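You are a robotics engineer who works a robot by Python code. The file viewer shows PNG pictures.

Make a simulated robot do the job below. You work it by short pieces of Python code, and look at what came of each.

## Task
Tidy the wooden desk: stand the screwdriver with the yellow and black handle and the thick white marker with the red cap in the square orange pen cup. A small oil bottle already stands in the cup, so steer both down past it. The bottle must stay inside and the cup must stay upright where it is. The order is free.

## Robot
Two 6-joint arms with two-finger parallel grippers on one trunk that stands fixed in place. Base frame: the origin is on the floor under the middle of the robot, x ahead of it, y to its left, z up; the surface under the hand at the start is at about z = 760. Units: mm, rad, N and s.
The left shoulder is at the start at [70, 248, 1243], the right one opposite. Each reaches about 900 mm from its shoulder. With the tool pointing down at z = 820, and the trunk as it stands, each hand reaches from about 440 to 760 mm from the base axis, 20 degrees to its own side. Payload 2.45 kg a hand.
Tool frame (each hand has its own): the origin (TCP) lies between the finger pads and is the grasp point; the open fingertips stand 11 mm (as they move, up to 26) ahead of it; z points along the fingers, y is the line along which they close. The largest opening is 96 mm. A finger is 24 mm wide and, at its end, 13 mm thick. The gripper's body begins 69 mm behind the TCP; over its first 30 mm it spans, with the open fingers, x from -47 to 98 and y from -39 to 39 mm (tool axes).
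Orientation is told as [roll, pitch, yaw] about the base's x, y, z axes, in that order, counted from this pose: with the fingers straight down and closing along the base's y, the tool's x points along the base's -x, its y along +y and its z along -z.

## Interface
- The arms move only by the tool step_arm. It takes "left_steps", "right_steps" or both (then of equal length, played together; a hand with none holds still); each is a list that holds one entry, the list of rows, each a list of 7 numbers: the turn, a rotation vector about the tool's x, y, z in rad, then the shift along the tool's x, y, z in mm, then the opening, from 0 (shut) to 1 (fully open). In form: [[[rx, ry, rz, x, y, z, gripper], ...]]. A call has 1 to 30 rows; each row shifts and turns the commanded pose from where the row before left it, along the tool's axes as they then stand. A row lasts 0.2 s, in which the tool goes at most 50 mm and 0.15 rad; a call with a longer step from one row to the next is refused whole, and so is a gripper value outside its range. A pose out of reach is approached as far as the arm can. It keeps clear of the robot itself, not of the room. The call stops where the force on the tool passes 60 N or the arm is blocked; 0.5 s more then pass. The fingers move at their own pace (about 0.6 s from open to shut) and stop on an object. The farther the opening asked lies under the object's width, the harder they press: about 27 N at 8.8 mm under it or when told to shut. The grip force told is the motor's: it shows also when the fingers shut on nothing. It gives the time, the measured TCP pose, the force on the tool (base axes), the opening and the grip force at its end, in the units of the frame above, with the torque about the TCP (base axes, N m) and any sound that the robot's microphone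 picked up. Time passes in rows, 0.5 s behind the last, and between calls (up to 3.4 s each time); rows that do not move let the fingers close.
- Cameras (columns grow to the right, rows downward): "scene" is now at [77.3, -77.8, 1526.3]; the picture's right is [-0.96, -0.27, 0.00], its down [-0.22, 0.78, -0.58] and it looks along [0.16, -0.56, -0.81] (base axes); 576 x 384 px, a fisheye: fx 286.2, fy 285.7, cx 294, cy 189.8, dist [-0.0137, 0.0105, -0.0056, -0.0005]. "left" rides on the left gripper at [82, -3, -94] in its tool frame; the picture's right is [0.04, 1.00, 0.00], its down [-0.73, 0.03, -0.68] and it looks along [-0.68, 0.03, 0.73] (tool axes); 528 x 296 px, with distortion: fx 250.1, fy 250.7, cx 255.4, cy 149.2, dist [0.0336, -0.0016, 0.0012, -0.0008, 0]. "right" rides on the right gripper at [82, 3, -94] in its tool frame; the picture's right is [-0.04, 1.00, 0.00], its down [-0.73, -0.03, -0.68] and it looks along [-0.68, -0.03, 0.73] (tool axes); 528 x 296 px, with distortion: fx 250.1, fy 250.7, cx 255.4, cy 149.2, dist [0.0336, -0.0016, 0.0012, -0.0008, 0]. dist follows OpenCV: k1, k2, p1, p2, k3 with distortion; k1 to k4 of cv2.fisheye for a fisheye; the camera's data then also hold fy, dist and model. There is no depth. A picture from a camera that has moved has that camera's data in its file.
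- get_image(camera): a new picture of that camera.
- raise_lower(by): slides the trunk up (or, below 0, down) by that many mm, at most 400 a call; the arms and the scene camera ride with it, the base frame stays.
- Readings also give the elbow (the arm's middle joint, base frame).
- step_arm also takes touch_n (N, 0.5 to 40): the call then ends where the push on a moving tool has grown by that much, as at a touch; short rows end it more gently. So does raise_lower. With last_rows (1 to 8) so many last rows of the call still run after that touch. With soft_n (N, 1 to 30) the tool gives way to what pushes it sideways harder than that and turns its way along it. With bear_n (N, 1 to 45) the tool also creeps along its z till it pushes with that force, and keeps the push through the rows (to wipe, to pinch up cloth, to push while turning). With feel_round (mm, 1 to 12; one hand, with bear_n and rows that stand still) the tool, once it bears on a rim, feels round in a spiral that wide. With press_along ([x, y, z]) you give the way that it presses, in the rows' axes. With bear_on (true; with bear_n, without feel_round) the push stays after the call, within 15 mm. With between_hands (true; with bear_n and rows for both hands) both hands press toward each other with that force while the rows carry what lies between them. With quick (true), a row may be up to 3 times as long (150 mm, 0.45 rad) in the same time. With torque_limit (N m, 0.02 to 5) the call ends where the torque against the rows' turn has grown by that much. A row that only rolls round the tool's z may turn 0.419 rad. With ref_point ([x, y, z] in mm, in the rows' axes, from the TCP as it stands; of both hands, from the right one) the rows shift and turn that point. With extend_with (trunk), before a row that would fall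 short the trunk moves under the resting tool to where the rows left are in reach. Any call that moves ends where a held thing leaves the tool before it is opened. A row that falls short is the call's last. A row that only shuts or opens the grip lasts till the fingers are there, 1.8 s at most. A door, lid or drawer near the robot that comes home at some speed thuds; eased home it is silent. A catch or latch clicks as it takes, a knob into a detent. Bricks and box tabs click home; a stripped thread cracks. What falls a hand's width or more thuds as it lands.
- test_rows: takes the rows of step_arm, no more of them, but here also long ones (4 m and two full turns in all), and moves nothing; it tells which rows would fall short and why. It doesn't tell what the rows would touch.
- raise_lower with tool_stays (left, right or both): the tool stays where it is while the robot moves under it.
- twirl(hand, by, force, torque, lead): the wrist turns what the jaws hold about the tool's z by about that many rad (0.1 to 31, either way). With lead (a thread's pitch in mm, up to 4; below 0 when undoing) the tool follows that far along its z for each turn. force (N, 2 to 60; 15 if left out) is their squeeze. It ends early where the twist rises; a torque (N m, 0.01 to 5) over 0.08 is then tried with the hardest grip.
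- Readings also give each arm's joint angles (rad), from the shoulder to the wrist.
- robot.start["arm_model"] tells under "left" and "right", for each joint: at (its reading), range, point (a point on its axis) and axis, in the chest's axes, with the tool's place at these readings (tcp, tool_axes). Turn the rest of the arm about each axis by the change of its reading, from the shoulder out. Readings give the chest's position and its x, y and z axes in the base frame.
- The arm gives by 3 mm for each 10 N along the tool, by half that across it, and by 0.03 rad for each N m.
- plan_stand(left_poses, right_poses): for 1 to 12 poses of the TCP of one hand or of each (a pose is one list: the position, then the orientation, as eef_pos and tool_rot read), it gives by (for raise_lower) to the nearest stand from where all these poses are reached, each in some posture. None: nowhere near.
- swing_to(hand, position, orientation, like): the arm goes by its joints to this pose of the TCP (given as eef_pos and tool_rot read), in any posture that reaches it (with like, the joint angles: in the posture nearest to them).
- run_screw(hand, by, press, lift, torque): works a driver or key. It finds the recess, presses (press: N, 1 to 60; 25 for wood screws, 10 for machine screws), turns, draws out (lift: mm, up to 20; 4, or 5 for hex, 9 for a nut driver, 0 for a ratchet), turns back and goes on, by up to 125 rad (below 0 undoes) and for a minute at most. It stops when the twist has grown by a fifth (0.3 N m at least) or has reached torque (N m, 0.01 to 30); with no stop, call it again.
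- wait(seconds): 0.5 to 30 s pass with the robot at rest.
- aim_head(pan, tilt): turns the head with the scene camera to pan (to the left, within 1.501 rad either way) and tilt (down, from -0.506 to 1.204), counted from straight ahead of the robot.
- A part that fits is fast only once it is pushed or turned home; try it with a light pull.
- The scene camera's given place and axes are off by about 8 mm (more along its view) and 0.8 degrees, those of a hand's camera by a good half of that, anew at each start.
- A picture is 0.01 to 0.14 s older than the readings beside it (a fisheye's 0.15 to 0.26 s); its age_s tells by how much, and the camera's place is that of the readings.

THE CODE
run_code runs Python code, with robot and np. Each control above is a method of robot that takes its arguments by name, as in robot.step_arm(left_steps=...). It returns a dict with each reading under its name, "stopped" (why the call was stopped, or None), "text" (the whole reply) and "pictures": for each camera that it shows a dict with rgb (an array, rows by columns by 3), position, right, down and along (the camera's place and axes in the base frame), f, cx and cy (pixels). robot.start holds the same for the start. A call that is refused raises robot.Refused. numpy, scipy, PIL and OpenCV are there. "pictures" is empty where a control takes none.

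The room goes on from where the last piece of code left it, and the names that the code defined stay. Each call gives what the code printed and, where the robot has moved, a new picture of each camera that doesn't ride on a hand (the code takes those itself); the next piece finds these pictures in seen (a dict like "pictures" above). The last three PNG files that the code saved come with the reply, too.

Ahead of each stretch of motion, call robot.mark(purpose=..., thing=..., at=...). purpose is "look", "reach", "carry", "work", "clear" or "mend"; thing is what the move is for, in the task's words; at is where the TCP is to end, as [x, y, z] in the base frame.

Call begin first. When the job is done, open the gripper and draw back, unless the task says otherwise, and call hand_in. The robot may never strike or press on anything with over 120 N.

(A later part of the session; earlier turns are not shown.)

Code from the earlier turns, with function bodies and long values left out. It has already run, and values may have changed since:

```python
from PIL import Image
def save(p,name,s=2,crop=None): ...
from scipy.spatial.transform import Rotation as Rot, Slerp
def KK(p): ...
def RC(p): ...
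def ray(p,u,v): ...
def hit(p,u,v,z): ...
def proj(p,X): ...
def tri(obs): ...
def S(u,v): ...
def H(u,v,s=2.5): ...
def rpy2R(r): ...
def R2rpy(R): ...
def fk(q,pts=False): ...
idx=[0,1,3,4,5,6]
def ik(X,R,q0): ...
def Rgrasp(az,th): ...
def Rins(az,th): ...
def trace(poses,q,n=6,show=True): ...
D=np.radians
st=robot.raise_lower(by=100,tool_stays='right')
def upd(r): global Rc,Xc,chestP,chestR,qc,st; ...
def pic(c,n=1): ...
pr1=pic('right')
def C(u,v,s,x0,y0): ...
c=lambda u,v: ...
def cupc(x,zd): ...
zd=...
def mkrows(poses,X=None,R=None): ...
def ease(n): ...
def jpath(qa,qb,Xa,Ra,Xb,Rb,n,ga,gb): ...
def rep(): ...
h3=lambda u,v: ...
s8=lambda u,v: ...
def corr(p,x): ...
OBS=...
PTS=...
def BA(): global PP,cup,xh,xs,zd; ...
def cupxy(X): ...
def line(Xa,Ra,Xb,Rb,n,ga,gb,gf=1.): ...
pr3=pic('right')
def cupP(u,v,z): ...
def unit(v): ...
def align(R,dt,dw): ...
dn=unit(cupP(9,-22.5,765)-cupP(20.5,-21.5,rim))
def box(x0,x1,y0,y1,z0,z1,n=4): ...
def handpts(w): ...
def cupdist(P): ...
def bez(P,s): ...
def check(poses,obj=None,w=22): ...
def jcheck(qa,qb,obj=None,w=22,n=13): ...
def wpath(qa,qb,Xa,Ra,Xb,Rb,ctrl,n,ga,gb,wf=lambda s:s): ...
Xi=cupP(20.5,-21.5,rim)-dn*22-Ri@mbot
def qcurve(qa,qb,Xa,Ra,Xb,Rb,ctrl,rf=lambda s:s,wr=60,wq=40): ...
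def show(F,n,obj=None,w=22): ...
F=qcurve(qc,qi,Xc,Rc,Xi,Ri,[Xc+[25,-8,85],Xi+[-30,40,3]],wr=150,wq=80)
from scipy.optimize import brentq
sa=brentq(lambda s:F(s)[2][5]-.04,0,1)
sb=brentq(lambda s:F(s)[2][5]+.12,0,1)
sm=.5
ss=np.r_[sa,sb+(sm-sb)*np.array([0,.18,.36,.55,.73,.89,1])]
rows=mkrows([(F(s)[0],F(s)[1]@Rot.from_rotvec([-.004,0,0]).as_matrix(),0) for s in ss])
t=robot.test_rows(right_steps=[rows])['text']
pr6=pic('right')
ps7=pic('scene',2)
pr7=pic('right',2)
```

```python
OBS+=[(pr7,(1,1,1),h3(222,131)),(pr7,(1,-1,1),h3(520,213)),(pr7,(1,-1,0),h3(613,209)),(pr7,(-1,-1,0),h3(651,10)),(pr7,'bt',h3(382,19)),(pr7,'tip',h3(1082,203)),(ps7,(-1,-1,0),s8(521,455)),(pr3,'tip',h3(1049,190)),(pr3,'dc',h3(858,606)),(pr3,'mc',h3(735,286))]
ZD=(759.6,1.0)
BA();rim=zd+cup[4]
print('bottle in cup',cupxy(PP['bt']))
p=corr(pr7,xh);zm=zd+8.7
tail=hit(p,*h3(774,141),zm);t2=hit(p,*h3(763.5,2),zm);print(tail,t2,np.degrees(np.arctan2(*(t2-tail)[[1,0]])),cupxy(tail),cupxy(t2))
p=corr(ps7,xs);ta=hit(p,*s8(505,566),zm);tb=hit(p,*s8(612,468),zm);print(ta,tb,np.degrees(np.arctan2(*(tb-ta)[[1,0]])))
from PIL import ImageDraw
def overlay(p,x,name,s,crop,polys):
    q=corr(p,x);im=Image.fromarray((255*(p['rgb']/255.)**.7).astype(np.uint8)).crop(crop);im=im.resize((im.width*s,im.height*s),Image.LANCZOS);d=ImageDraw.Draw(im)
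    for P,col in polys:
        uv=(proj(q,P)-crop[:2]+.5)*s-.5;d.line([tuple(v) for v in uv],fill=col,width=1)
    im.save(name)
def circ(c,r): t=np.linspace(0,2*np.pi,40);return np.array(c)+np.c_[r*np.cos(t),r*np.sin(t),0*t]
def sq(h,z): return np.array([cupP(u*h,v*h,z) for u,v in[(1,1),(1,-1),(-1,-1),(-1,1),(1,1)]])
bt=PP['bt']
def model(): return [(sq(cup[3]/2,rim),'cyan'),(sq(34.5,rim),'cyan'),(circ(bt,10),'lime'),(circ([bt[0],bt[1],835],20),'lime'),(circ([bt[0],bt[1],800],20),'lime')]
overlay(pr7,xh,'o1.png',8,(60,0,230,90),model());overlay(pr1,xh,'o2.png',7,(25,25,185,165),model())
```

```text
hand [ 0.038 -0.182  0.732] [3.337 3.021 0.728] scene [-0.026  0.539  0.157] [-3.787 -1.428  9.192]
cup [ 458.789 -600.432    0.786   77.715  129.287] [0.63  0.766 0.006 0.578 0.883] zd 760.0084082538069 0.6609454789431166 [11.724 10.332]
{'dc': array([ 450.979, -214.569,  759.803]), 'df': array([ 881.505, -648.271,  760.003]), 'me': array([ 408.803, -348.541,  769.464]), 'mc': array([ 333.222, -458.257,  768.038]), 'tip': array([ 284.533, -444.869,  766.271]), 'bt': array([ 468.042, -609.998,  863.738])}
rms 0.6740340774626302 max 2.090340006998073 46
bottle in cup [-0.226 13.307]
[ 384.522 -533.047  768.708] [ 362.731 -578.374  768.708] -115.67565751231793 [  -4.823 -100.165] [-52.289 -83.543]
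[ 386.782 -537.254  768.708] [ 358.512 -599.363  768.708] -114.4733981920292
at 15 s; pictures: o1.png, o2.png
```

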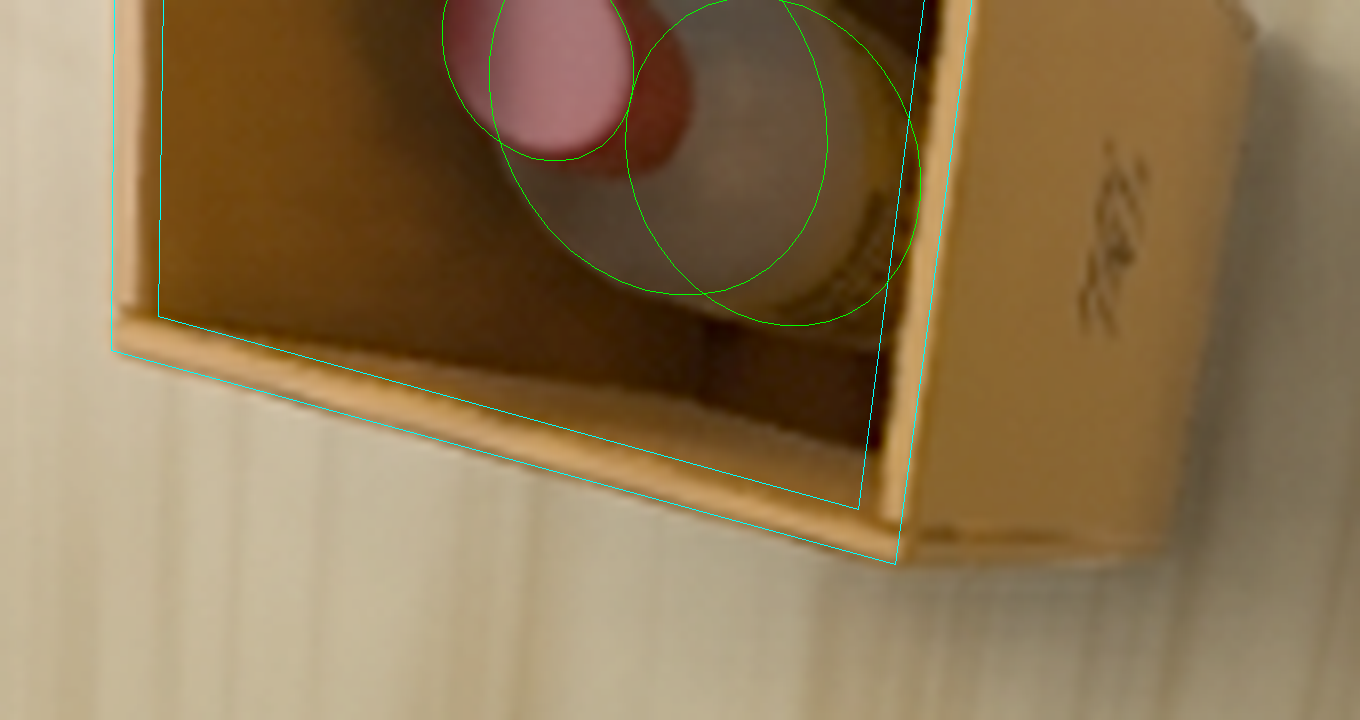

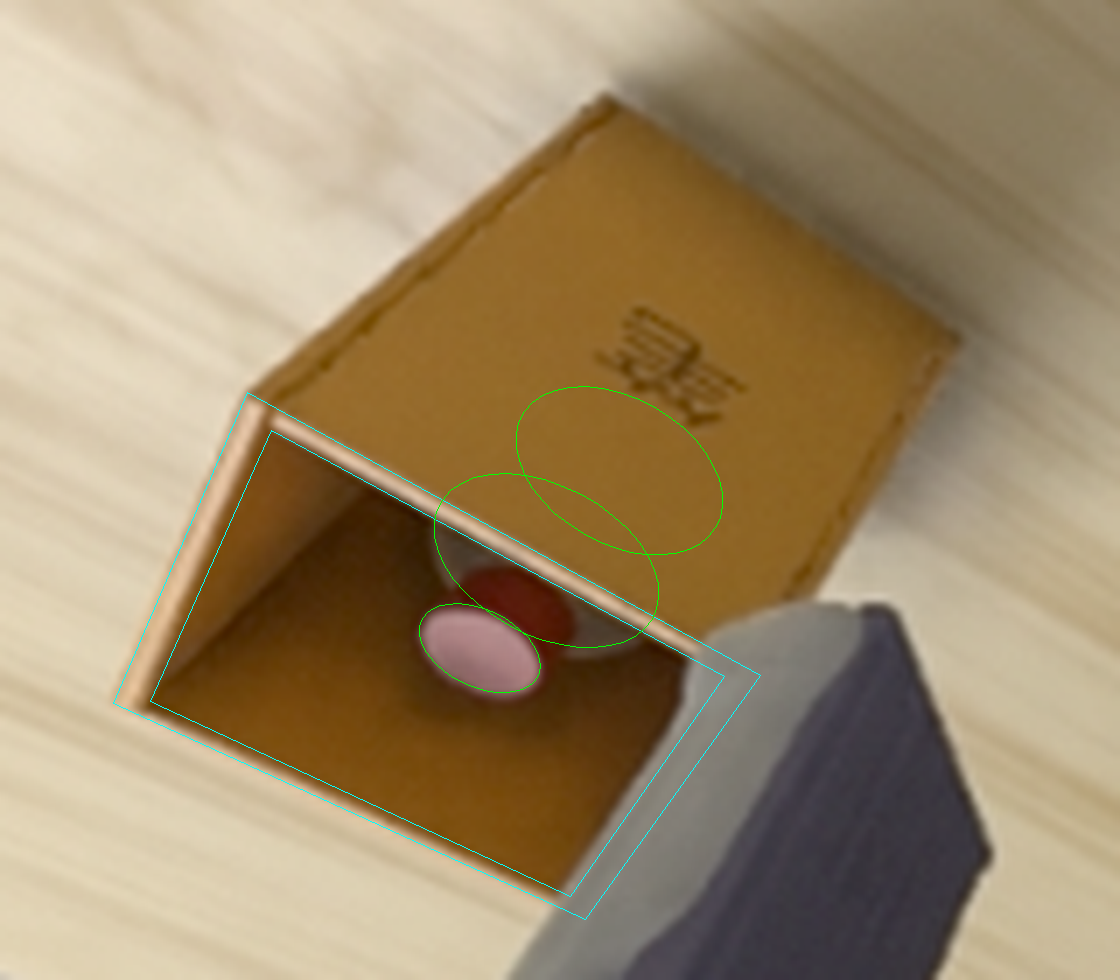

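```python
FL=np.diag([-1.,-1,1])
am=D(-115.5);a=np.array([np.cos(am),np.sin(am),0])
def cont(path,q):
    Q=[];E=0
    for X,R in path:
        q,e=ik(X,R,q);Q.append(q);E=max(E,e)
    return np.array(Q),E
def cpath(Xa,Ra,Xb,Rb,ctrl,n=30,rv=None):
    if rv is None: rv=Rot.from_matrix(Ra.T@Rb).as_rotvec()
    return [(bez([Xa,*ctrl,Xb],s),Ra@Rot.from_rotvec(rv*s).as_matrix()) for s in np.linspace(0,1,n+1)[1:]]
for thd in [25,35,45]:
    Rg=Rgrasp(am,D(thd))@FL;Xg=tail+a*10+[0,0,20]
    qg,e=ik(Xg,Rg,qc);print('theta',thd,'grasp',qg[idx].round(2),round(e,4))
    for azi in [-134,-110,-90,-70,-50,-35,62,75]:
        Ri=Rins(D(azi),D(thd))@FL;h=np.array([np.cos(D(azi)),np.sin(D(azi)),0])
        Xi=cupP(20,-20,1035)-20*h
        Q,E=cont(cpath(Xg,Rg,Xi,Ri,[Xg+[0,20,150],Xi+[-30,30,0]])+cpath(Xi,Ri,Xi-[0,0,125],Ri,[],5),qg)
        print('  ',azi,'hover',Q[29][idx].round(2),'end',Q[-1][idx].round(2),'E',round(E,3),'min|q6|',np.abs(Q[:,5]).min().round(2),'max q2',Q[:,1].max().round(2),'rot',round(Rot.from_matrix(Rg.T@Ri).magnitude(),2))
```

```text
theta 25 grasp [ 1.49  0.52  1.49 -1.62 -0.4  -0.03] 0.0
   -134 hover [ 1.75  0.35  1.21 -1.03 -1.44 -3.6 ] end [ 1.37  0.29  0.79 -0.9  -1.41 -3.68] E 0.0 min|q6| 0.41 max q2 0.59 rot 2.91
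   -110 hover [ 1.86  0.33  1.6  -1.46 -1.25  2.88] end [ 1.52  0.27  1.28 -1.38 -1.15  2.88] E 0.0 min|q6| 0.42 max q2 0.61 rot 3.07
   -90 hover [ 1.91  0.38  1.87 -1.91 -1.24  3.07] end [ 1.56  0.29  1.57 -1.86 -1.13  3.15] E 0.0 min|q6| 0.41 max q2 0.71 rot 2.83
   -70 hover [ 1.93  0.54  2.07 -2.41 -1.39  3.13] end [ 1.56  0.38  1.77 -2.36 -1.27  3.3 ] E 0.0 min|q6| 0.4 max q2 0.89 rot 2.59
   -50 hover [ 1.98  0.84  2.19 -2.95 -1.51  2.89] end [ 1.54  0.56  1.87 -2.86 -1.44  3.26] E 0.0 min|q6| 0.4 max q2 1.24 rot 2.36
   -35 hover [ 2.59  1.92  2.2  -3.37 -1.15  1.67] end [ 2.74  2.42  1.88 -3.6  -0.82  1.38] E 0.07 min|q6| 0.39 max q2 2.42 rot 2.19
   62 hover [ 3.15  1.99  1.06 -0.8  -1.48 -1.73] end [ 3.47  2.26  0.54 -1.19 -1.67 -2.03] E 0.015 min|q6| 0.31 max q2 2.26 rot 1.57
   75 hover [ 1.59  1.01  0.78  0.73 -1.71 -2.57] end [ 0.89  0.84  0.18  1.32 -1.83 -2.49] E 0.077 min|q6| 0.32 max q2 1.29 rot 1.58
theta 35 grasp [ 1.44  0.43  1.44 -1.53 -0.56 -0.03] 0.0
   -134 hover [ 1.85  0.4   1.31 -1.01 -1.29 -3.6 ] end [ 1.49  0.33  0.98 -0.89 -1.22 -3.65] E 0.0 min|q6| 0.57 max q2 0.53 rot 2.91
   -110 hover [ 1.95  0.4   1.66 -1.46 -1.12  2.84] end [ 1.61  0.32  1.38 -1.39 -0.99  2.88] E 0.0 min|q6| 0.57 max q2 0.51 rot 3.07
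   -90 hover [ 2.01  0.46  1.9  -1.92 -1.11  2.99] end [ 1.65  0.36  1.64 -1.92 -0.98  3.12] E 0.0 min|q6| 0.56 max q2 0.62 rot 2.83
   -70 hover [ 2.05  0.63  2.09 -2.41 -1.23  2.99] end [ 1.65  0.46  1.82 -2.43 -1.11  3.24] E 0.0 min|q6| 0.55 max q2 0.8 rot 2.59
   -50 hover [ 2.13  0.96  2.2  -2.89 -1.29  2.69] end [ 1.65  0.64  1.91 -2.91 -1.24  3.16] E 0.0 min|q6| 0.54 max q2 1.13 rot 2.36
   -35 hover [ 2.5   1.63  2.21 -3.11 -1.13  1.85] end [ 2.76  2.33  1.92 -3.29 -0.93  1.24] E 0.045 min|q6| 0.53 max q2 2.33 rot 2.19
   62 hover [ 3.09  1.91  1.19 -0.89 -1.37 -1.64] end [ 3.32  2.21  0.82 -1.23 -1.51 -1.86] E 0.012 min|q6| 0.43 max q2 2.21 rot 1.57
   75 hover [ 1.82  1.07  0.96  0.46 -1.45 -2.51] end [ 1.09  0.85  0.39  1.06 -1.69 -2.58] E 0.0 min|q6| 0.43 max q2 1.28 rot 1.58
theta 45 grasp [ 1.38  0.35  1.35 -1.43 -0.72 -0.06] 0.0
   -134 hover [ 1.94  0.46  1.4  -1.01 -1.15 -3.61] end [ 1.6   0.39  1.13 -0.88 -1.03 -3.64] E 0.0 min|q6| 0.72 max q2 0.51 rot 2.91
   -110 hover [ 2.03  0.48  1.7  -1.45 -1.    2.78] end [ 1.69  0.39  1.46 -1.41 -0.84  2.84] E 0.0 min|q6| 0.73 max q2 0.48 rot 3.07
   -90 hover [ 2.1   0.56  1.92 -1.91 -0.99  2.87] end [ 1.73  0.44  1.68 -1.95 -0.83  3.06] E 0.0 min|q6| 0.72 max q2 0.59 rot 2.83
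   -70 hover [ 2.16  0.73  2.08 -2.36 -1.07  2.81] end [ 1.74  0.55  1.84 -2.46 -0.93  3.15] E 0.0 min|q6| 0.7 max q2 0.77 rot 2.59
   -50 hover [ 2.27  1.06  2.17 -2.73 -1.1   2.46] end [ 1.76  0.72  1.92 -2.91 -1.02  3.04] E 0.0 min|q6| 0.66 max q2 1.09 rot 2.36
   -35 hover [ 2.57  1.57  2.18 -2.81 -1.08  1.74] end [ 2.8   2.25  1.93 -3.01 -1.03  1.12] E 0.031 min|q6| 0.64 max q2 2.25 rot 2.19
   62 hover [ 2.26  1.29  1.3  -0.02 -0.99 -2.11] end [ 1.54  0.98  1.01  0.79 -1.14 -2.62] E 0.0 min|q6| 0.54 max q2 1.51 rot 1.57
   75 hover [ 2.03  1.11  1.12  0.18 -1.22 -2.37] end [ 1.4   0.9   0.77  0.74 -1.35 -2.65] E 0.0 min|q6| 0.54 max q2 1.25 rot 1.58
at 15 s; pictures: none, as the robot has not moved
```

```python
th2=D(30)
Rg=Rgrasp(am,th2)@FL;Xg=tail+a*10;Xg[2]=788.5
Xp=Xg+[0,0,38]-a*8
robot.mark(purpose='mend',thing='thick white marker with the red cap',at=Xg.tolist())
poses=line(Xc,Rc,Xp,Rg,8,0,.34,.6)
check(poses+line(Xp,Rg,Xg,Rg,2,0,0),w=33)
rows=mkrows(poses);t=robot.test_rows(right_steps=[rows])['text'];print(t);assert t.startswith('every')
upd(robot.step_arm(right_steps=[rows]));rep()
ps8=pic('scene',2);pr8=pic('right',2);pr8['tool']=(Xc.copy(),Rc.copy())
save(ps8,'s.png',8,(180,140,320,280));save(pr8,'r.png',3)
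```

```text
[ 414. -488.  975.] [ 2.04  0.56  1.9  -1.49 -0.69 -0.14] 0.0 hand z 946 cup 74 
[ 410. -493.  956.] [ 1.99  0.56  1.87 -1.52 -0.67 -0.11] 0.0 hand z 928 cup 59 
[ 405. -501.  933.] [ 1.92  0.55  1.83 -1.56 -0.64 -0.08] 0.0 hand z 904 cup 43 
[ 400. -509.  906.] [ 1.84  0.54  1.78 -1.6  -0.61 -0.05] 0.0 hand z 878 cup 32 
[ 395. -518.  880.] [ 1.76  0.53  1.72 -1.62 -0.59 -0.02] 0.0 hand z 852 cup 22 
[ 390. -525.  857.] [ 1.68  0.52  1.67 -1.63 -0.56 -0.  ] 0.0 hand z 828 cup 16 
[ 386. -531.  838.] [ 1.62  0.51  1.62 -1.64 -0.54  0.  ] 0.0 hand z 810 cup 14 
[ 384. -535.  826.] [ 1.59  0.5   1.59 -1.63 -0.53  0.01] 0.0 hand z 798 cup 14 
[ 382. -538.  808.] [ 1.53  0.49  1.53 -1.61 -0.5  -0.  ] 0.0 hand z 779 cup 12 
[ 380. -542.  788.] [ 1.47  0.48  1.47 -1.58 -0.48 -0.02] 0.0 hand z 760 cup 11 
every row is in reach
{'stopped': None, 't': 16.8, 'right_eef_pos': [385.9, -535.7, 827.0], 'right_tool_rot': [0.001, 0.525, 1.13], 'right_contact_force': [0.3, 0.1, 0.0], 'right_wrist_torque': [0.0, -0.01, 0.0], 'right_gripper_width': 33.2, 'right_finger_force': 0.0, 'right_joint angles': [1.599, 0.508, 0.0, 1.602, -1.651, -0.539, 0.017], 'right_elbow': [399.7, -430.1, 1319.3], "right joints allow a turn about the tool's z of": [2.967, -2.967], 'chest position': [5.8, -1.4, 1342.8]}
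at 17 s; pictures: scene, s.png, r.png
```

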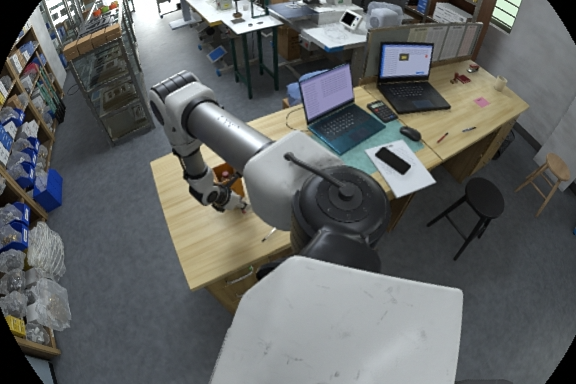

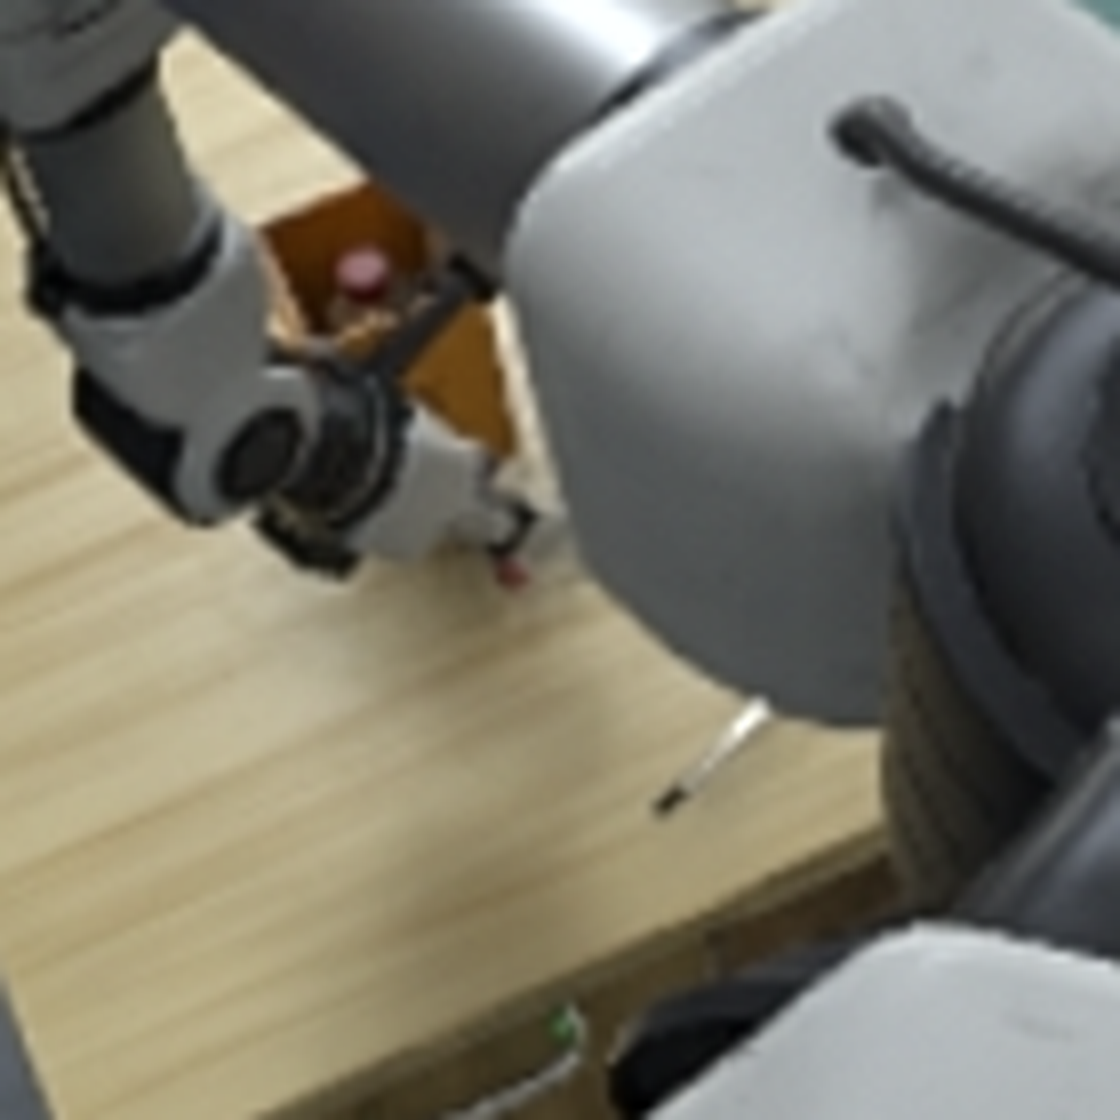

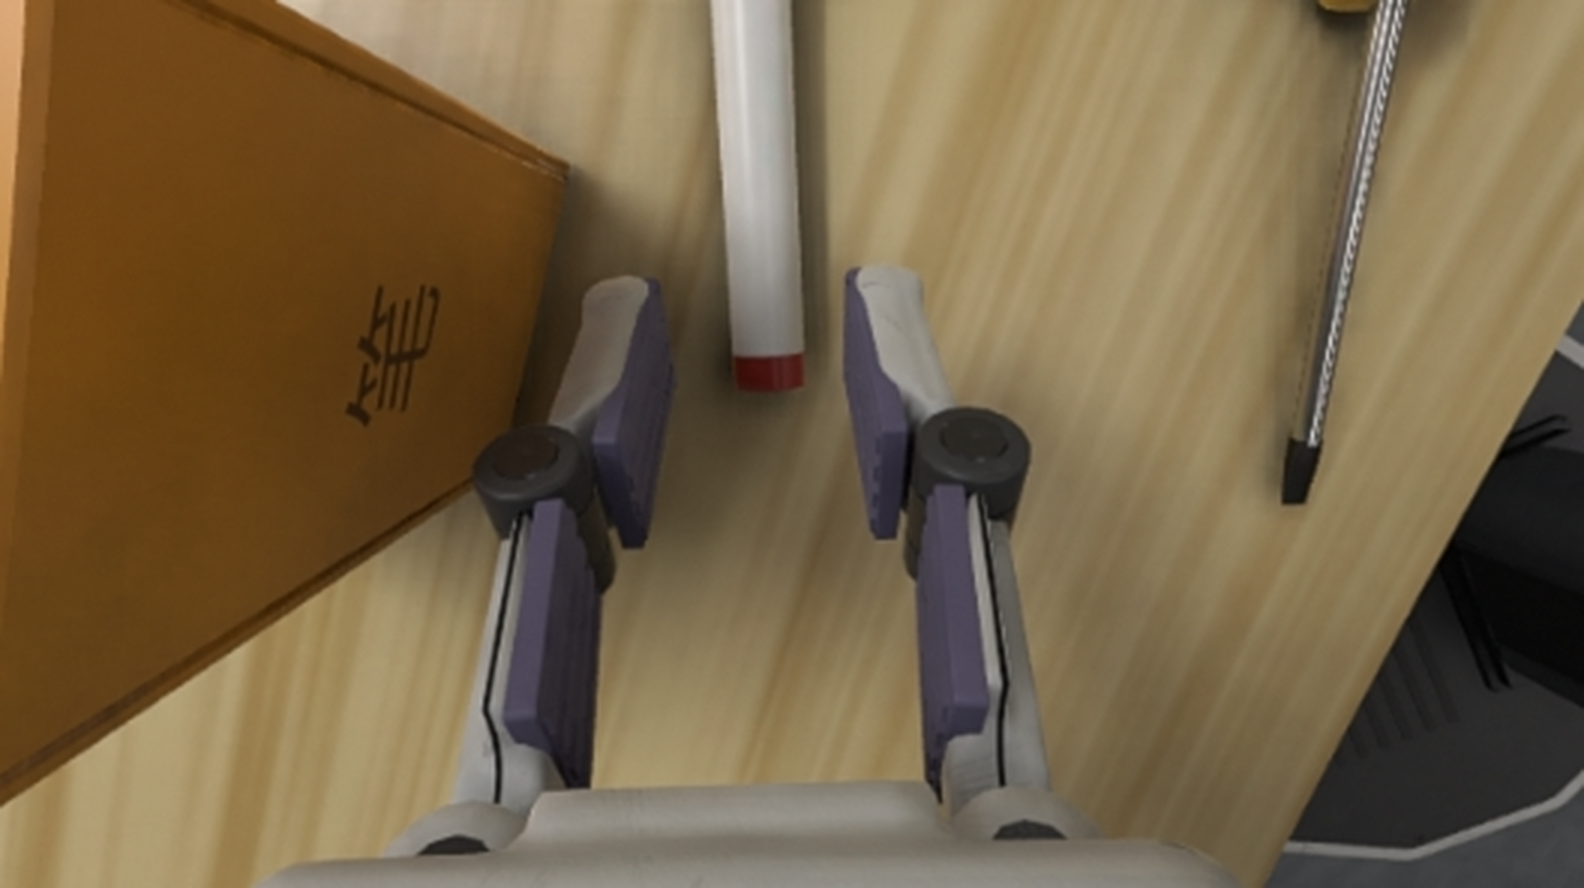

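```python
PTS['tail']=tail
OBS+=[(pr8,(-1,-1,0),h3(572,165)),(pr8,'tip',h3(1293,504)),(pr8,'tail',h3(770,389)),(pr7,'tail',h3(774,141)),(ps7,'tail',s8(505,566))]
BA();rim=zd+cup[4];bt=PP['bt'];print('bottle',cupxy(bt))
p=corr(pr8,xh);zm=zd+8.7
tail=hit(p,*h3(770,389),zm);t1=hit(p,*h3(768,350),zm);t2=hit(p,*h3(751,5),zm);print(tail,t2,np.degrees(np.arctan2(*(t2-t1)[[1,0]])))
print('w',np.linalg.norm(hit(p,*h3(732,350),zm)-hit(p,*h3(804,348),zm)),np.linalg.norm(hit(p,*h3(711,6),zm)-hit(p,*h3(791,4),zm)))
print('sd',hit(p,*h3(1293,504),766),hit(p,*h3(1393,2),773))
P=cupc(cup,zd)
overlay(pr8,xh,'o1.png',3,(0,0,528,296),[(np.linspace(P[i,-1,0],P[i,-1,0]+[0,0,110],10),'cyan') for i in(-1,1)]+[(sq(cup[3]/2,zd),'cyan')])
```

```text
hand [ 0.073 -0.23   0.918] [3.304 3.208 0.483] scene [-0.089  0.605  0.285] [-4.35  -1.94   8.696]
cup [ 458.1   -600.814    0.779   77.999  129.448] [0.512 0.651 0.005 0.481 0.82 ] zd 759.722288718042 0.6393593537512055 [11.737 10.185]
{'dc': array([ 451.624, -214.404,  759.592]), 'df': array([ 880.897, -649.515,  759.711]), 'me': array([ 408.965, -348.491,  769.384]), 'mc': array([ 333.245, -458.244,  768.01 ]), 'tip': array([ 284.436, -444.87 ,  766.48 ]), 'bt': array([ 468.056, -610.926,  862.513]), 'tail': array([ 384.197, -532.572,  776.206])}
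rms 0.6974662265712782 max 2.622525595797232 51
bottle [-0.017 14.191]
[ 384.75  -531.609  768.422] [ 348.874 -607.247  768.422] -115.39055973671371
w 17.3290283667036 17.36686197381968
sd [ 284.013 -444.93   766.   ] [ 234.209 -542.116  773.   ]
at 17 s; pictures: o1.png
```

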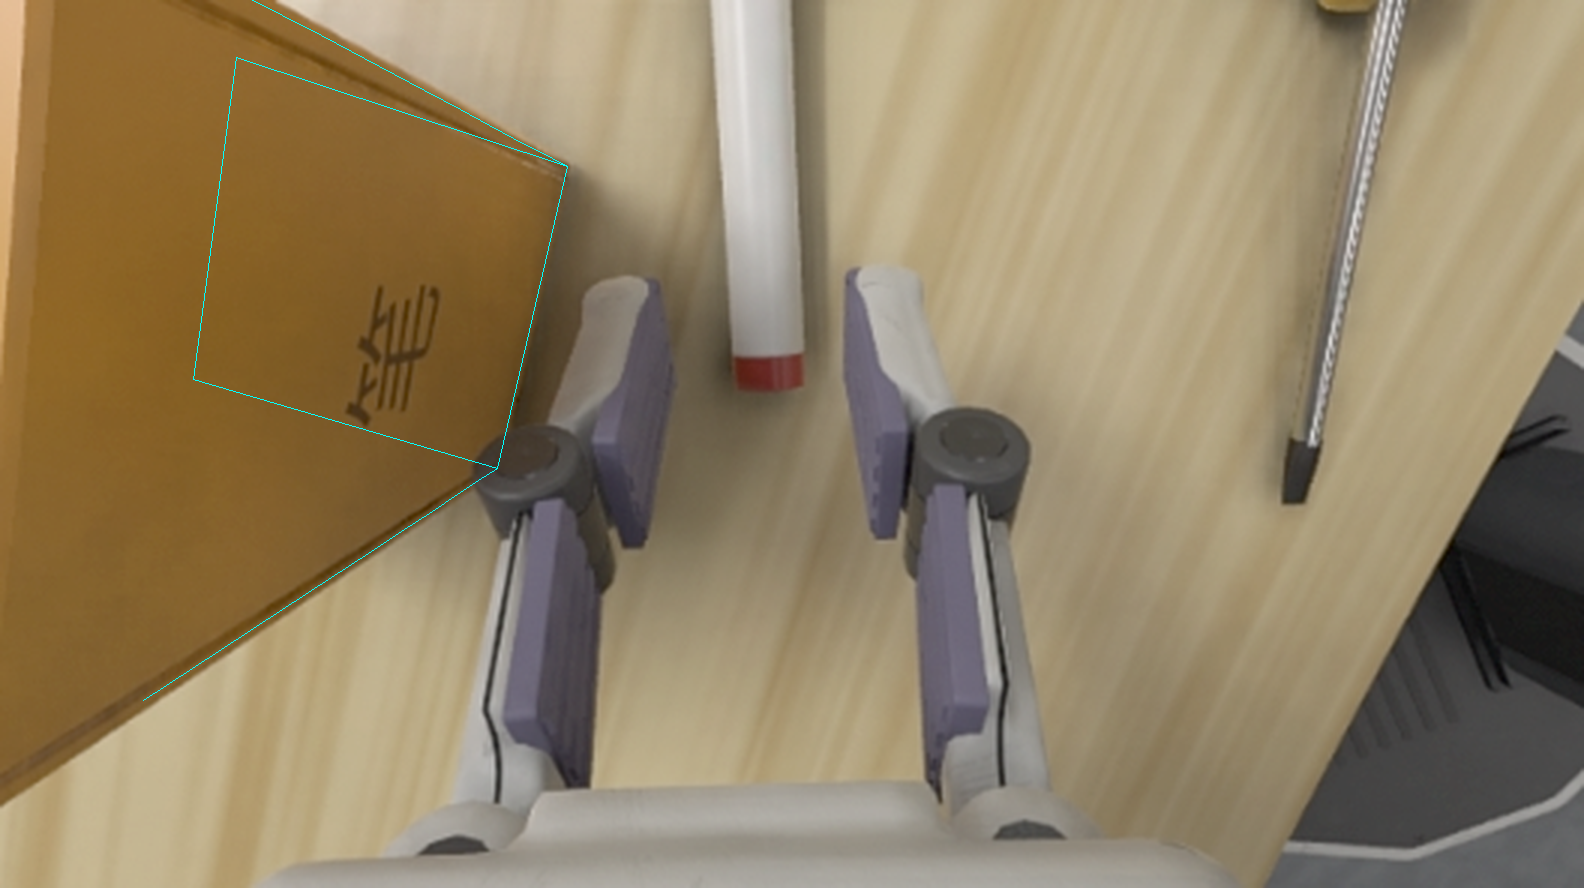

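```python
am=D(-115.4);a=np.array([np.cos(am),np.sin(am),0]);th2=D(24)
tail=np.array([384.3,-532.5,768.5])
Rg=Rgrasp(am,th2)@FL;Xg=tail+a*12.5;Xg[2]=786.5
robot.mark(purpose='mend',thing='thick white marker with the red cap',at=Xg.tolist())
poses=line(Xc,Rc,Xg+[0,0,4],Rg,4,.33,.33)+[(Xg+[0,0,2],Rg,.33),(Xg,Rg,.33)]
upd(robot.step_arm(right_steps=[mkrows(poses)],touch_n=3));rep();print(Xg)
pr9=pic('right');pr9['tool']=(Xc.copy(),Rc.copy());save(pr9,'r.png',3)
```

```text
{'stopped': "stopped in row 6 (right hand): the force on the tool changed by as much as was asked; the commanded pose now lies on the row's line, as far along as the tool got", 't': 19.4, 'right_eef_pos': [378.9, -544.5, 788.8], 'right_tool_rot': [0.0, 0.42, 1.123], 'right_contact_force': [-0.5, 0.4, 1.2], 'right_wrist_torque': [-0.01, 0.05, -0.05], 'right_gripper_width': 33.2, 'right_finger_force': 0.3, 'right_joint angles': [1.508, 0.543, 0.0, 1.517, -1.686, -0.386, 0.021], 'right_elbow': [390.5, -443.2, 1290.4], "right joints allow a turn about the tool's z of": [2.967, -2.967], 'chest position': [5.4, -1.2, 1342.8]}
[ 378.938 -543.792  786.5  ]
at 19 s; pictures: scene, r.png
```

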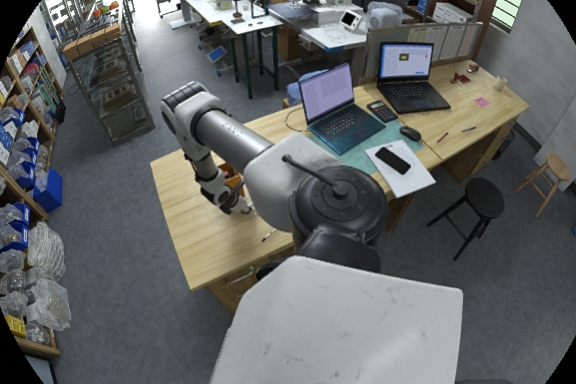

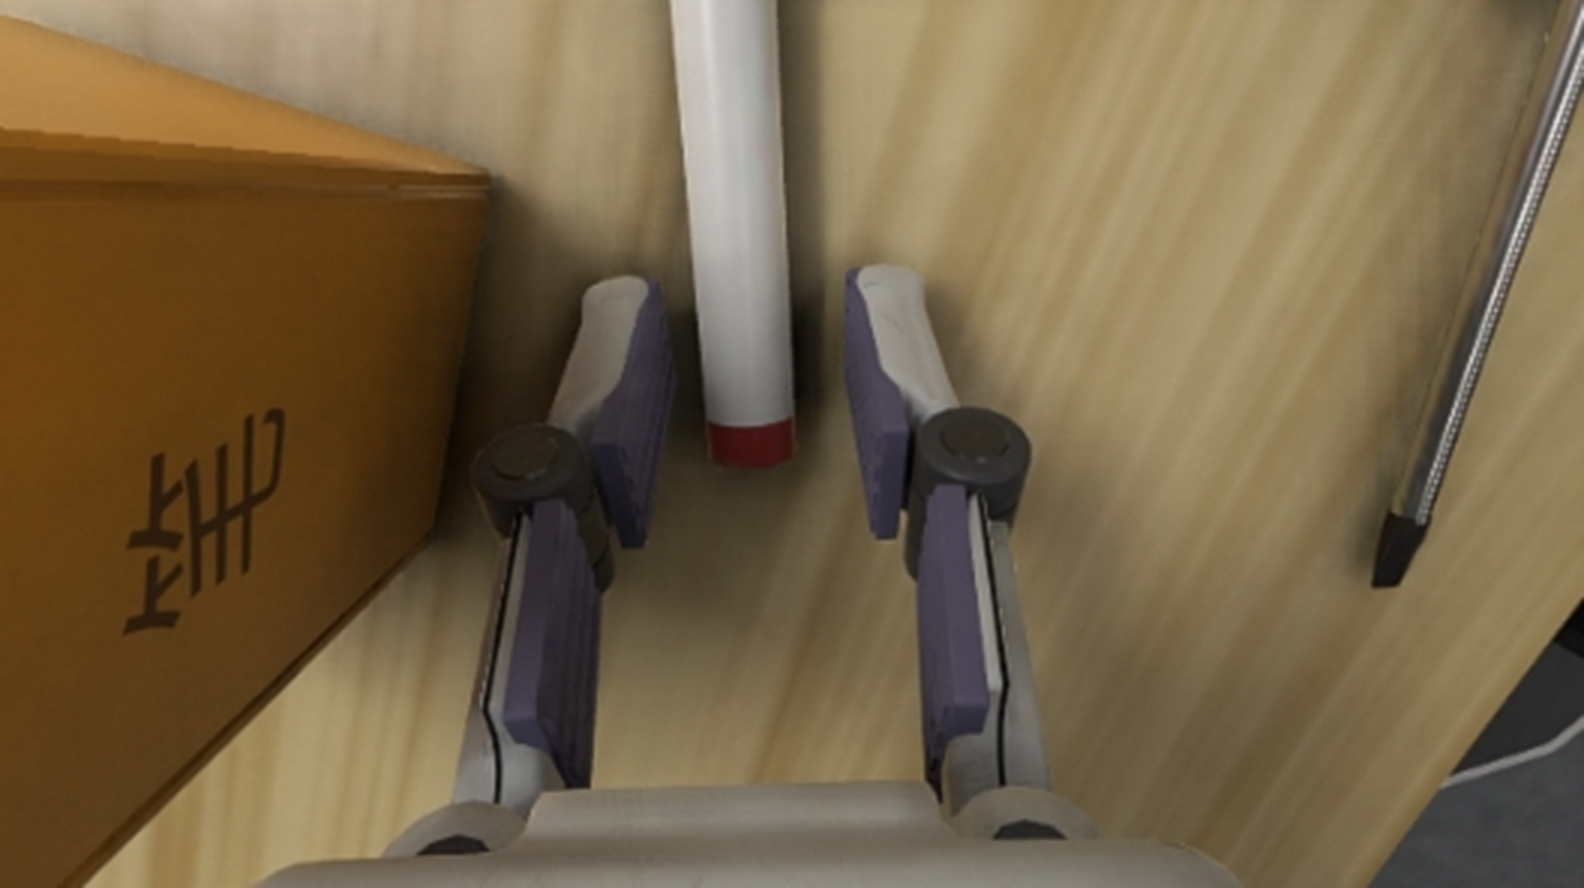

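```python
gm=11.5/96
Xn=Xc+[0,0,.4]-1.4*Rc[:,1]
upd(robot.step_arm(right_steps=[mkrows([(Xn,Rc,.22),(Xn,Rc,gm),(Xn,Rc,gm)])]));rep()
pr10=pic('right',2);pr10['tool']=(Xc.copy(),Rc.copy());save(pr10,'r.png',6,(150,0,350,180))
```

```text
{'stopped': None, 't': 20.5, 'right_eef_pos': [379.5, -545.1, 789.1], 'right_tool_rot': [0.0, 0.42, 1.123], 'right_contact_force': [0.1, 0.3, 2.3], 'right_mean force': [0.83, -0.21, 1.96], 'right_wrist_torque': [-0.01, -0.03, -0.01], 'right_gripper_width': 16.9, 'right_finger_force': 12.9, 'right_joint angles': [1.508, 0.543, 0.0, 1.513, -1.676, -0.386, 0.01], 'right_elbow': [390.5, -443.2, 1290.4], "right joints allow a turn about the tool's z of": [2.967, -2.967], 'chest position': [5.7, -1.2, 1342.8]}
at 21 s; pictures: scene, r.png
```

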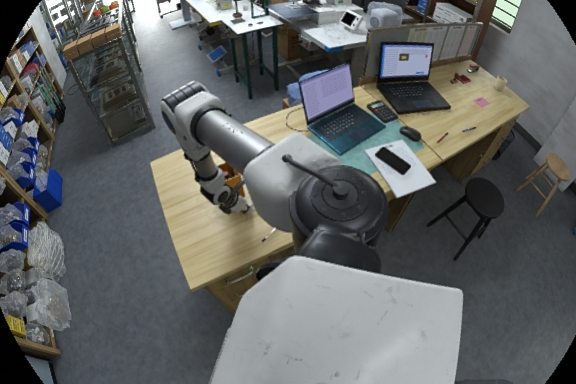

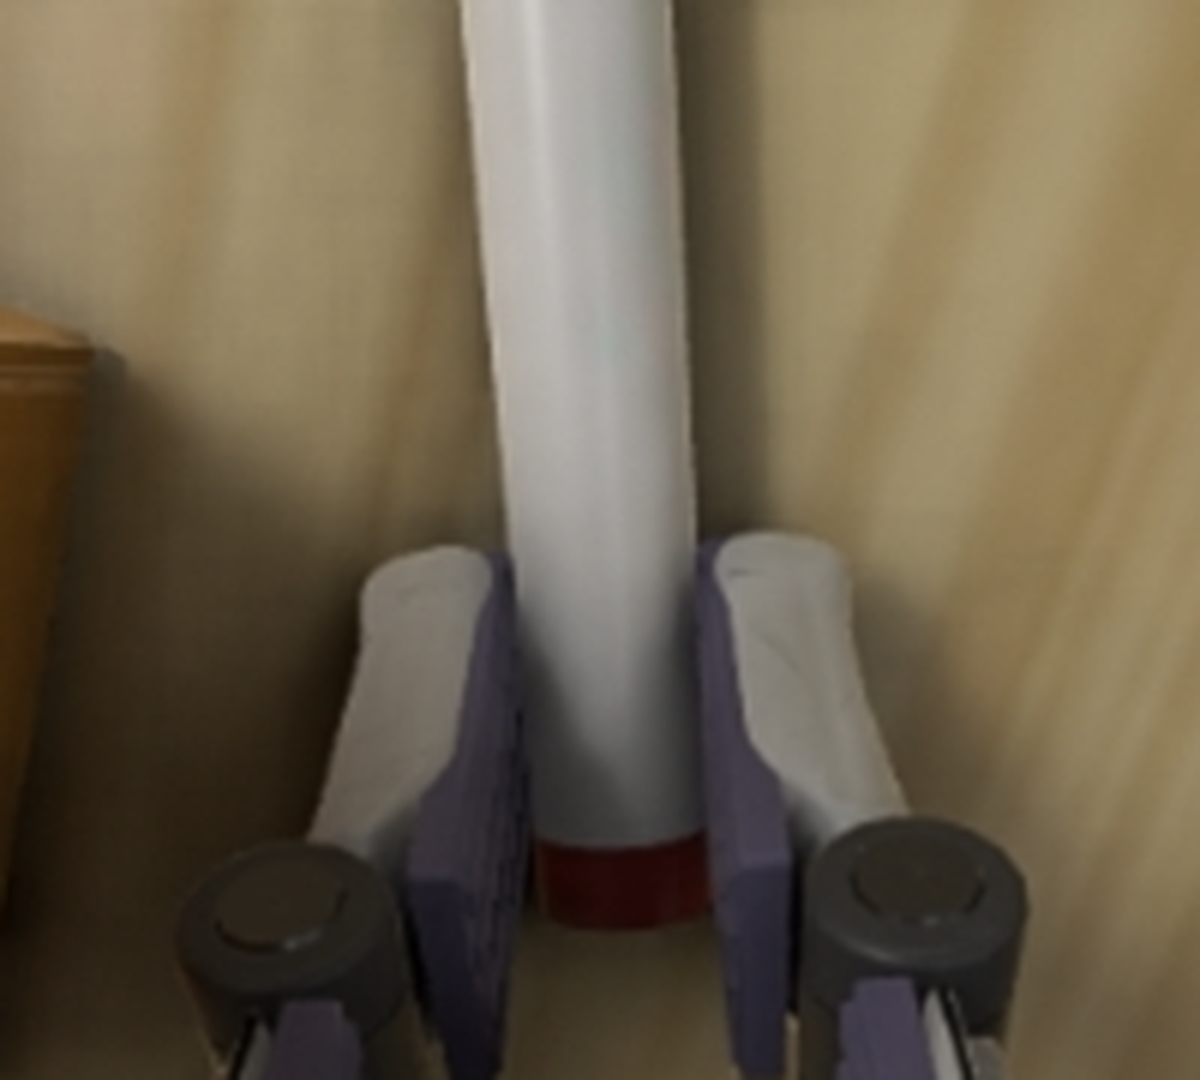

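```python
p=corr(pr10,xh);c6=lambda u,v:C(u,v,6,150,0);zm=769.3
t0=hit(p,*c6(627,918),zm);t1=hit(p,*c6(603,540),zm);t2=hit(p,*c6(568,6),zm)
mtop=Rc.T@(t0-Xc);md=Rc.T@unit(t2-t1);mbot=mtop+135*md;print(mtop,md,mbot)
rim=zd+cup[4]
ent=cupP(19,-19.5,rim);dn=unit(cupP(9,-20.5,765)-ent)
Ri=align(Rins(D(-128),th2)@FL,md,dn)
Xi=ent-dn*18-Ri@mbot
qi,e=ik(Xi,Ri,[1.8,.33,0,1.3,-1.1,-1.4,2.7]);print(Xi,qi,e);print(ik(Xi+dn*120,Ri,qi))
rv=Rot.from_matrix(Rc.T@Ri).as_rotvec();print(rv)
def swingtwist(Ra,Rb,sign):
    Rs=align(Ra,[0,0,1],Rb[:,2]);tw=Rot.from_matrix(Rs.T@Rb).as_rotvec()[2]
    if tw*sign<0: tw+=sign*2*np.pi
    sw=Rot.from_matrix(Rs@Ra.T).as_rotvec();print('swing',np.linalg.norm(sw),'twist',tw)
    return lambda s,u:Rot.from_rotvec(sw*s).as_matrix()@Ra@Rot.from_rotvec([0,0,tw*u]).as_matrix()
ST=swingtwist(Rc,Ri,1)
def ramp(s,a_,b_,k=.12):
    t=np.linspace(0,1,401);v=np.clip(np.minimum((t-a_)/k,(b_-t)/k),0,1);cs=np.cumsum(v);return np.interp(s,t,cs/cs[-1])
n=30
poses=[(bez([Xc,Xc+[-20,25,150],Xi+[-60,35,0],Xi],ramp(s,-.02,1.02,.1)),ST(ramp(s,0,.95),ramp(s,.1,1.02,.1)),gm) for s in np.linspace(0,1,n+1)[1:]]
check(poses,np.linspace(mtop,mbot,10),w=17)
rows=mkrows(poses);print(np.linalg.norm(np.array(rows)[:,:3],axis=1).max(),np.linalg.norm(np.array(rows)[:,3:6],axis=1).max())
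print(robot.test_rows(right_steps=[rows])['text'])
```

```text
[-21.771   0.91   11.962] [ 0.913 -0.008  0.408] [101.492  -0.133  67.008]
[ 478.098 -550.54  1025.171] [ 1.693  0.295  0.     1.206 -1.105 -1.46   2.695] 1.1690750025507267e-09
(array([ 1.334,  0.257,  0.   ,  0.814, -1.014, -1.429,  2.623]), np.float64(3.16551859702826e-09))
[-1.177 -0.248 -2.752]
swing 0.8220772479059403 twist 3.2923739101032456
[ 379. -544.  795.] [ 1.52  0.54  1.51 -1.64 -0.4  -0.03] 0.0 hand z 767 cup 9 obj z 776 cup 47
[ 377. -542.  807.] [ 1.55  0.55  1.55 -1.65 -0.43 -0.02] 0.0 hand z 778 cup 14 obj z 786 cup 49
[ 376. -540.  821.] [ 1.59  0.55  1.59 -1.66 -0.47 -0.02] 0.0 hand z 793 cup 22 obj z 801 cup 51
[ 376. -538.  836.] [ 1.63  0.55  1.63 -1.64 -0.52 -0.  ] 0.0 hand z 807 cup 24 obj z 815 cup 54
[ 376. -536.  850.] [ 1.66  0.54  1.65 -1.62 -0.57  0.05] 0.0 hand z 821 cup 26 obj z 829 cup 57
[ 376. -534.  864.] [ 1.69  0.54  1.68 -1.59 -0.62  0.15] 0.0 hand z 834 cup 29 obj z 843 cup 61
[ 377. -532.  877.] [ 1.72  0.53  1.7  -1.56 -0.66  0.26] 0.0 hand z 846 cup 30 obj z 856 cup 64
[ 378. -530.  890.] [ 1.74  0.52  1.71 -1.53 -0.7   0.38] 0.0 hand z 858 cup 30 obj z 868 cup 62
[ 380. -529.  902.] [ 1.76  0.51  1.72 -1.5  -0.75  0.49] 0.0 hand z 869 cup 37 obj z 881 cup 59
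[ 382. -528.  914.] [ 1.78  0.49  1.72 -1.46 -0.79  0.61] 0.0 hand z 879 cup 39 obj z 893 cup 56
[ 385. -527.  925.] [ 1.8   0.48  1.73 -1.43 -0.83  0.72] 0.0 hand z 890 cup 42 obj z 905 cup 54
[ 388. -526.  935.] [ 1.81  0.46  1.72 -1.4  -0.87  0.83] 0.0 hand z 900 cup 49 obj z 917 cup 55
[ 391. -526.  945.] [ 1.82  0.45  1.72 -1.36 -0.9   0.94] 0.0 hand z 910 cup 58 obj z 928 cup 59
[ 395. -525.  955.] [ 1.83  0.43  1.7  -1.33 -0.94  1.05] 0.0 hand z 919 cup 63 obj z 939 cup 64
[ 399. -525.  964.] [ 1.84  0.42  1.69 -1.3  -0.98  1.16] 0.0 hand z 928 cup 64 obj z 941 cup 71
[ 403. -525.  972.] [ 1.84  0.4   1.67 -1.27 -1.02  1.27] 0.0 hand z 938 cup 65 obj z 942 cup 78
[ 408. -526.  980.] [ 1.84  0.39  1.65 -1.25 -1.06  1.38] 0.0 hand z 947 cup 68 obj z 941 cup 86
[ 413. -526.  987.] [ 1.84  0.38  1.63 -1.22 -1.1   1.49] 0.0 hand z 953 cup 73 obj z 939 cup 94
[ 418. -527.  993.] [ 1.83  0.36  1.6  -1.2  -1.14  1.6 ] 0.0 hand z 959 cup 78 obj z 937 cup 99
[ 423. -528.  999.] [ 1.83  0.35  1.57 -1.18 -1.17  1.71] 0.0 hand z 965 cup 84 obj z 933 cup 102
[ 429. -530. 1005.] [ 1.82  0.34  1.54 -1.17 -1.21  1.82] 0.0 hand z 969 cup 87 obj z 929 cup 101
[ 435. -531. 1009.] [ 1.81  0.33  1.5  -1.15 -1.25  1.93] 0.0 hand z 961 cup 89 obj z 925 cup 97
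[ 441. -533. 1014.] [ 1.79  0.32  1.46 -1.14 -1.29  2.04] 0.0 hand z 954 cup 92 obj z 921 cup 89
[ 447. -535. 1017.] [ 1.77  0.31  1.42 -1.13 -1.33  2.15] 0.0 hand z 948 cup 96 obj z 917 cup 78
[ 453. -538. 1020.] [ 1.75  0.3   1.37 -1.12 -1.37  2.26] 0.0 hand z 944 cup 101 obj z 914 cup 63
[ 459. -541. 1022.] [ 1.74  0.3   1.33 -1.11 -1.41  2.37] 0.0 hand z 941 cup 105 obj z 911 cup 46
[ 465. -544. 1024.] [ 1.72  0.29  1.28 -1.11 -1.43  2.48] 0.0 hand z 941 cup 109 obj z 909 cup 29
[ 471. -547. 1025.] [ 1.7   0.29  1.25 -1.11 -1.45  2.58] 0.0 hand z 944 cup 113 obj z 908 cup 19
[ 476. -549. 1025.] [ 1.7   0.29  1.22 -1.11 -1.46  2.66] 0.0 hand z 947 cup 115 obj z 907 cup 18
[ 478. -551. 1025.] [ 1.69  0.29  1.21 -1.11 -1.46  2.7 ] 0.0 hand z 949 cup 116 obj z 907 cup 18
0.13812034890979685 15.132788609427129
every row is in reach
at 21 s; pictures: scene
```

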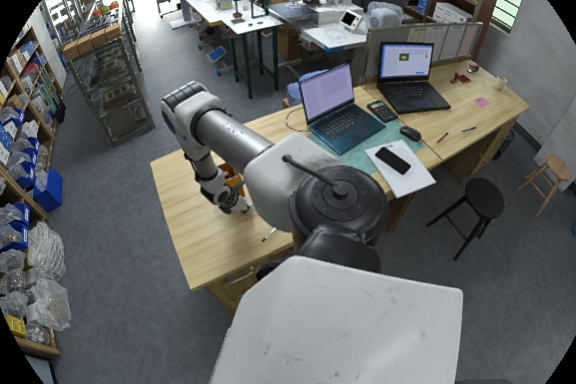

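```python
robot.mark(purpose='carry',thing='thick white marker with the red cap',at=(Xi+dn*114).tolist())
upd(robot.step_arm(right_steps=[rows]));rep();print(Xi,R2rpy(Ri))
ps11=pic('scene',3);pr11=pic('right',2);pr11['tool']=(Xc.copy(),Rc.copy())
def cyl(A,B,r,p,x):
    o=corr(p,x)['position'];n=unit(np.cross(B-A,A-o));return [(np.vstack([np.linspace(A+r*n,B+r*n,10),np.linspace(B-r*n,A-r*n,10),[A+r*n]]),'magenta')]
A,B=Xc+Rc@mtop,Xc+Rc@mbot;print(cupxy(A),cupxy(B),B[2])
overlay(ps11,xs,'o1.png',8,(150,110,290,240),model()+cyl(A,B,8.65,ps11,xs))
overlay(pr11,xh,'o2.png',6,(150,0,350,180),cyl(A,B,8.65,pr11,xh))
```

```text
{'stopped': None, 't': 27.1, 'right_eef_pos': [476.2, -550.0, 1024.8], 'right_tool_rot': [-0.031, -1.225, -2.197], 'right_contact_force': [1.0, 0.6, -0.1], 'right_wrist_torque': [0.01, -0.03, -0.03], 'right_gripper_width': 16.9, 'right_finger_force': 13.0, 'right_joint angles': [1.719, 0.298, 0.0, 1.26, -1.119, -1.445, 2.724], 'right_elbow': [431.5, -358.7, 1363.6], "right joints allow a turn about the tool's z of": [0.175, -5.585], 'chest position': [6.4, -0.7, 1340.1]}
[ 478.098 -550.54  1025.171] [-0.032 -1.229 -2.204]
[ 30.267 -19.842] [ 19.997 -20.911] 906.6159554761
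at 27 s; pictures: scene, o1.png, o2.png
```

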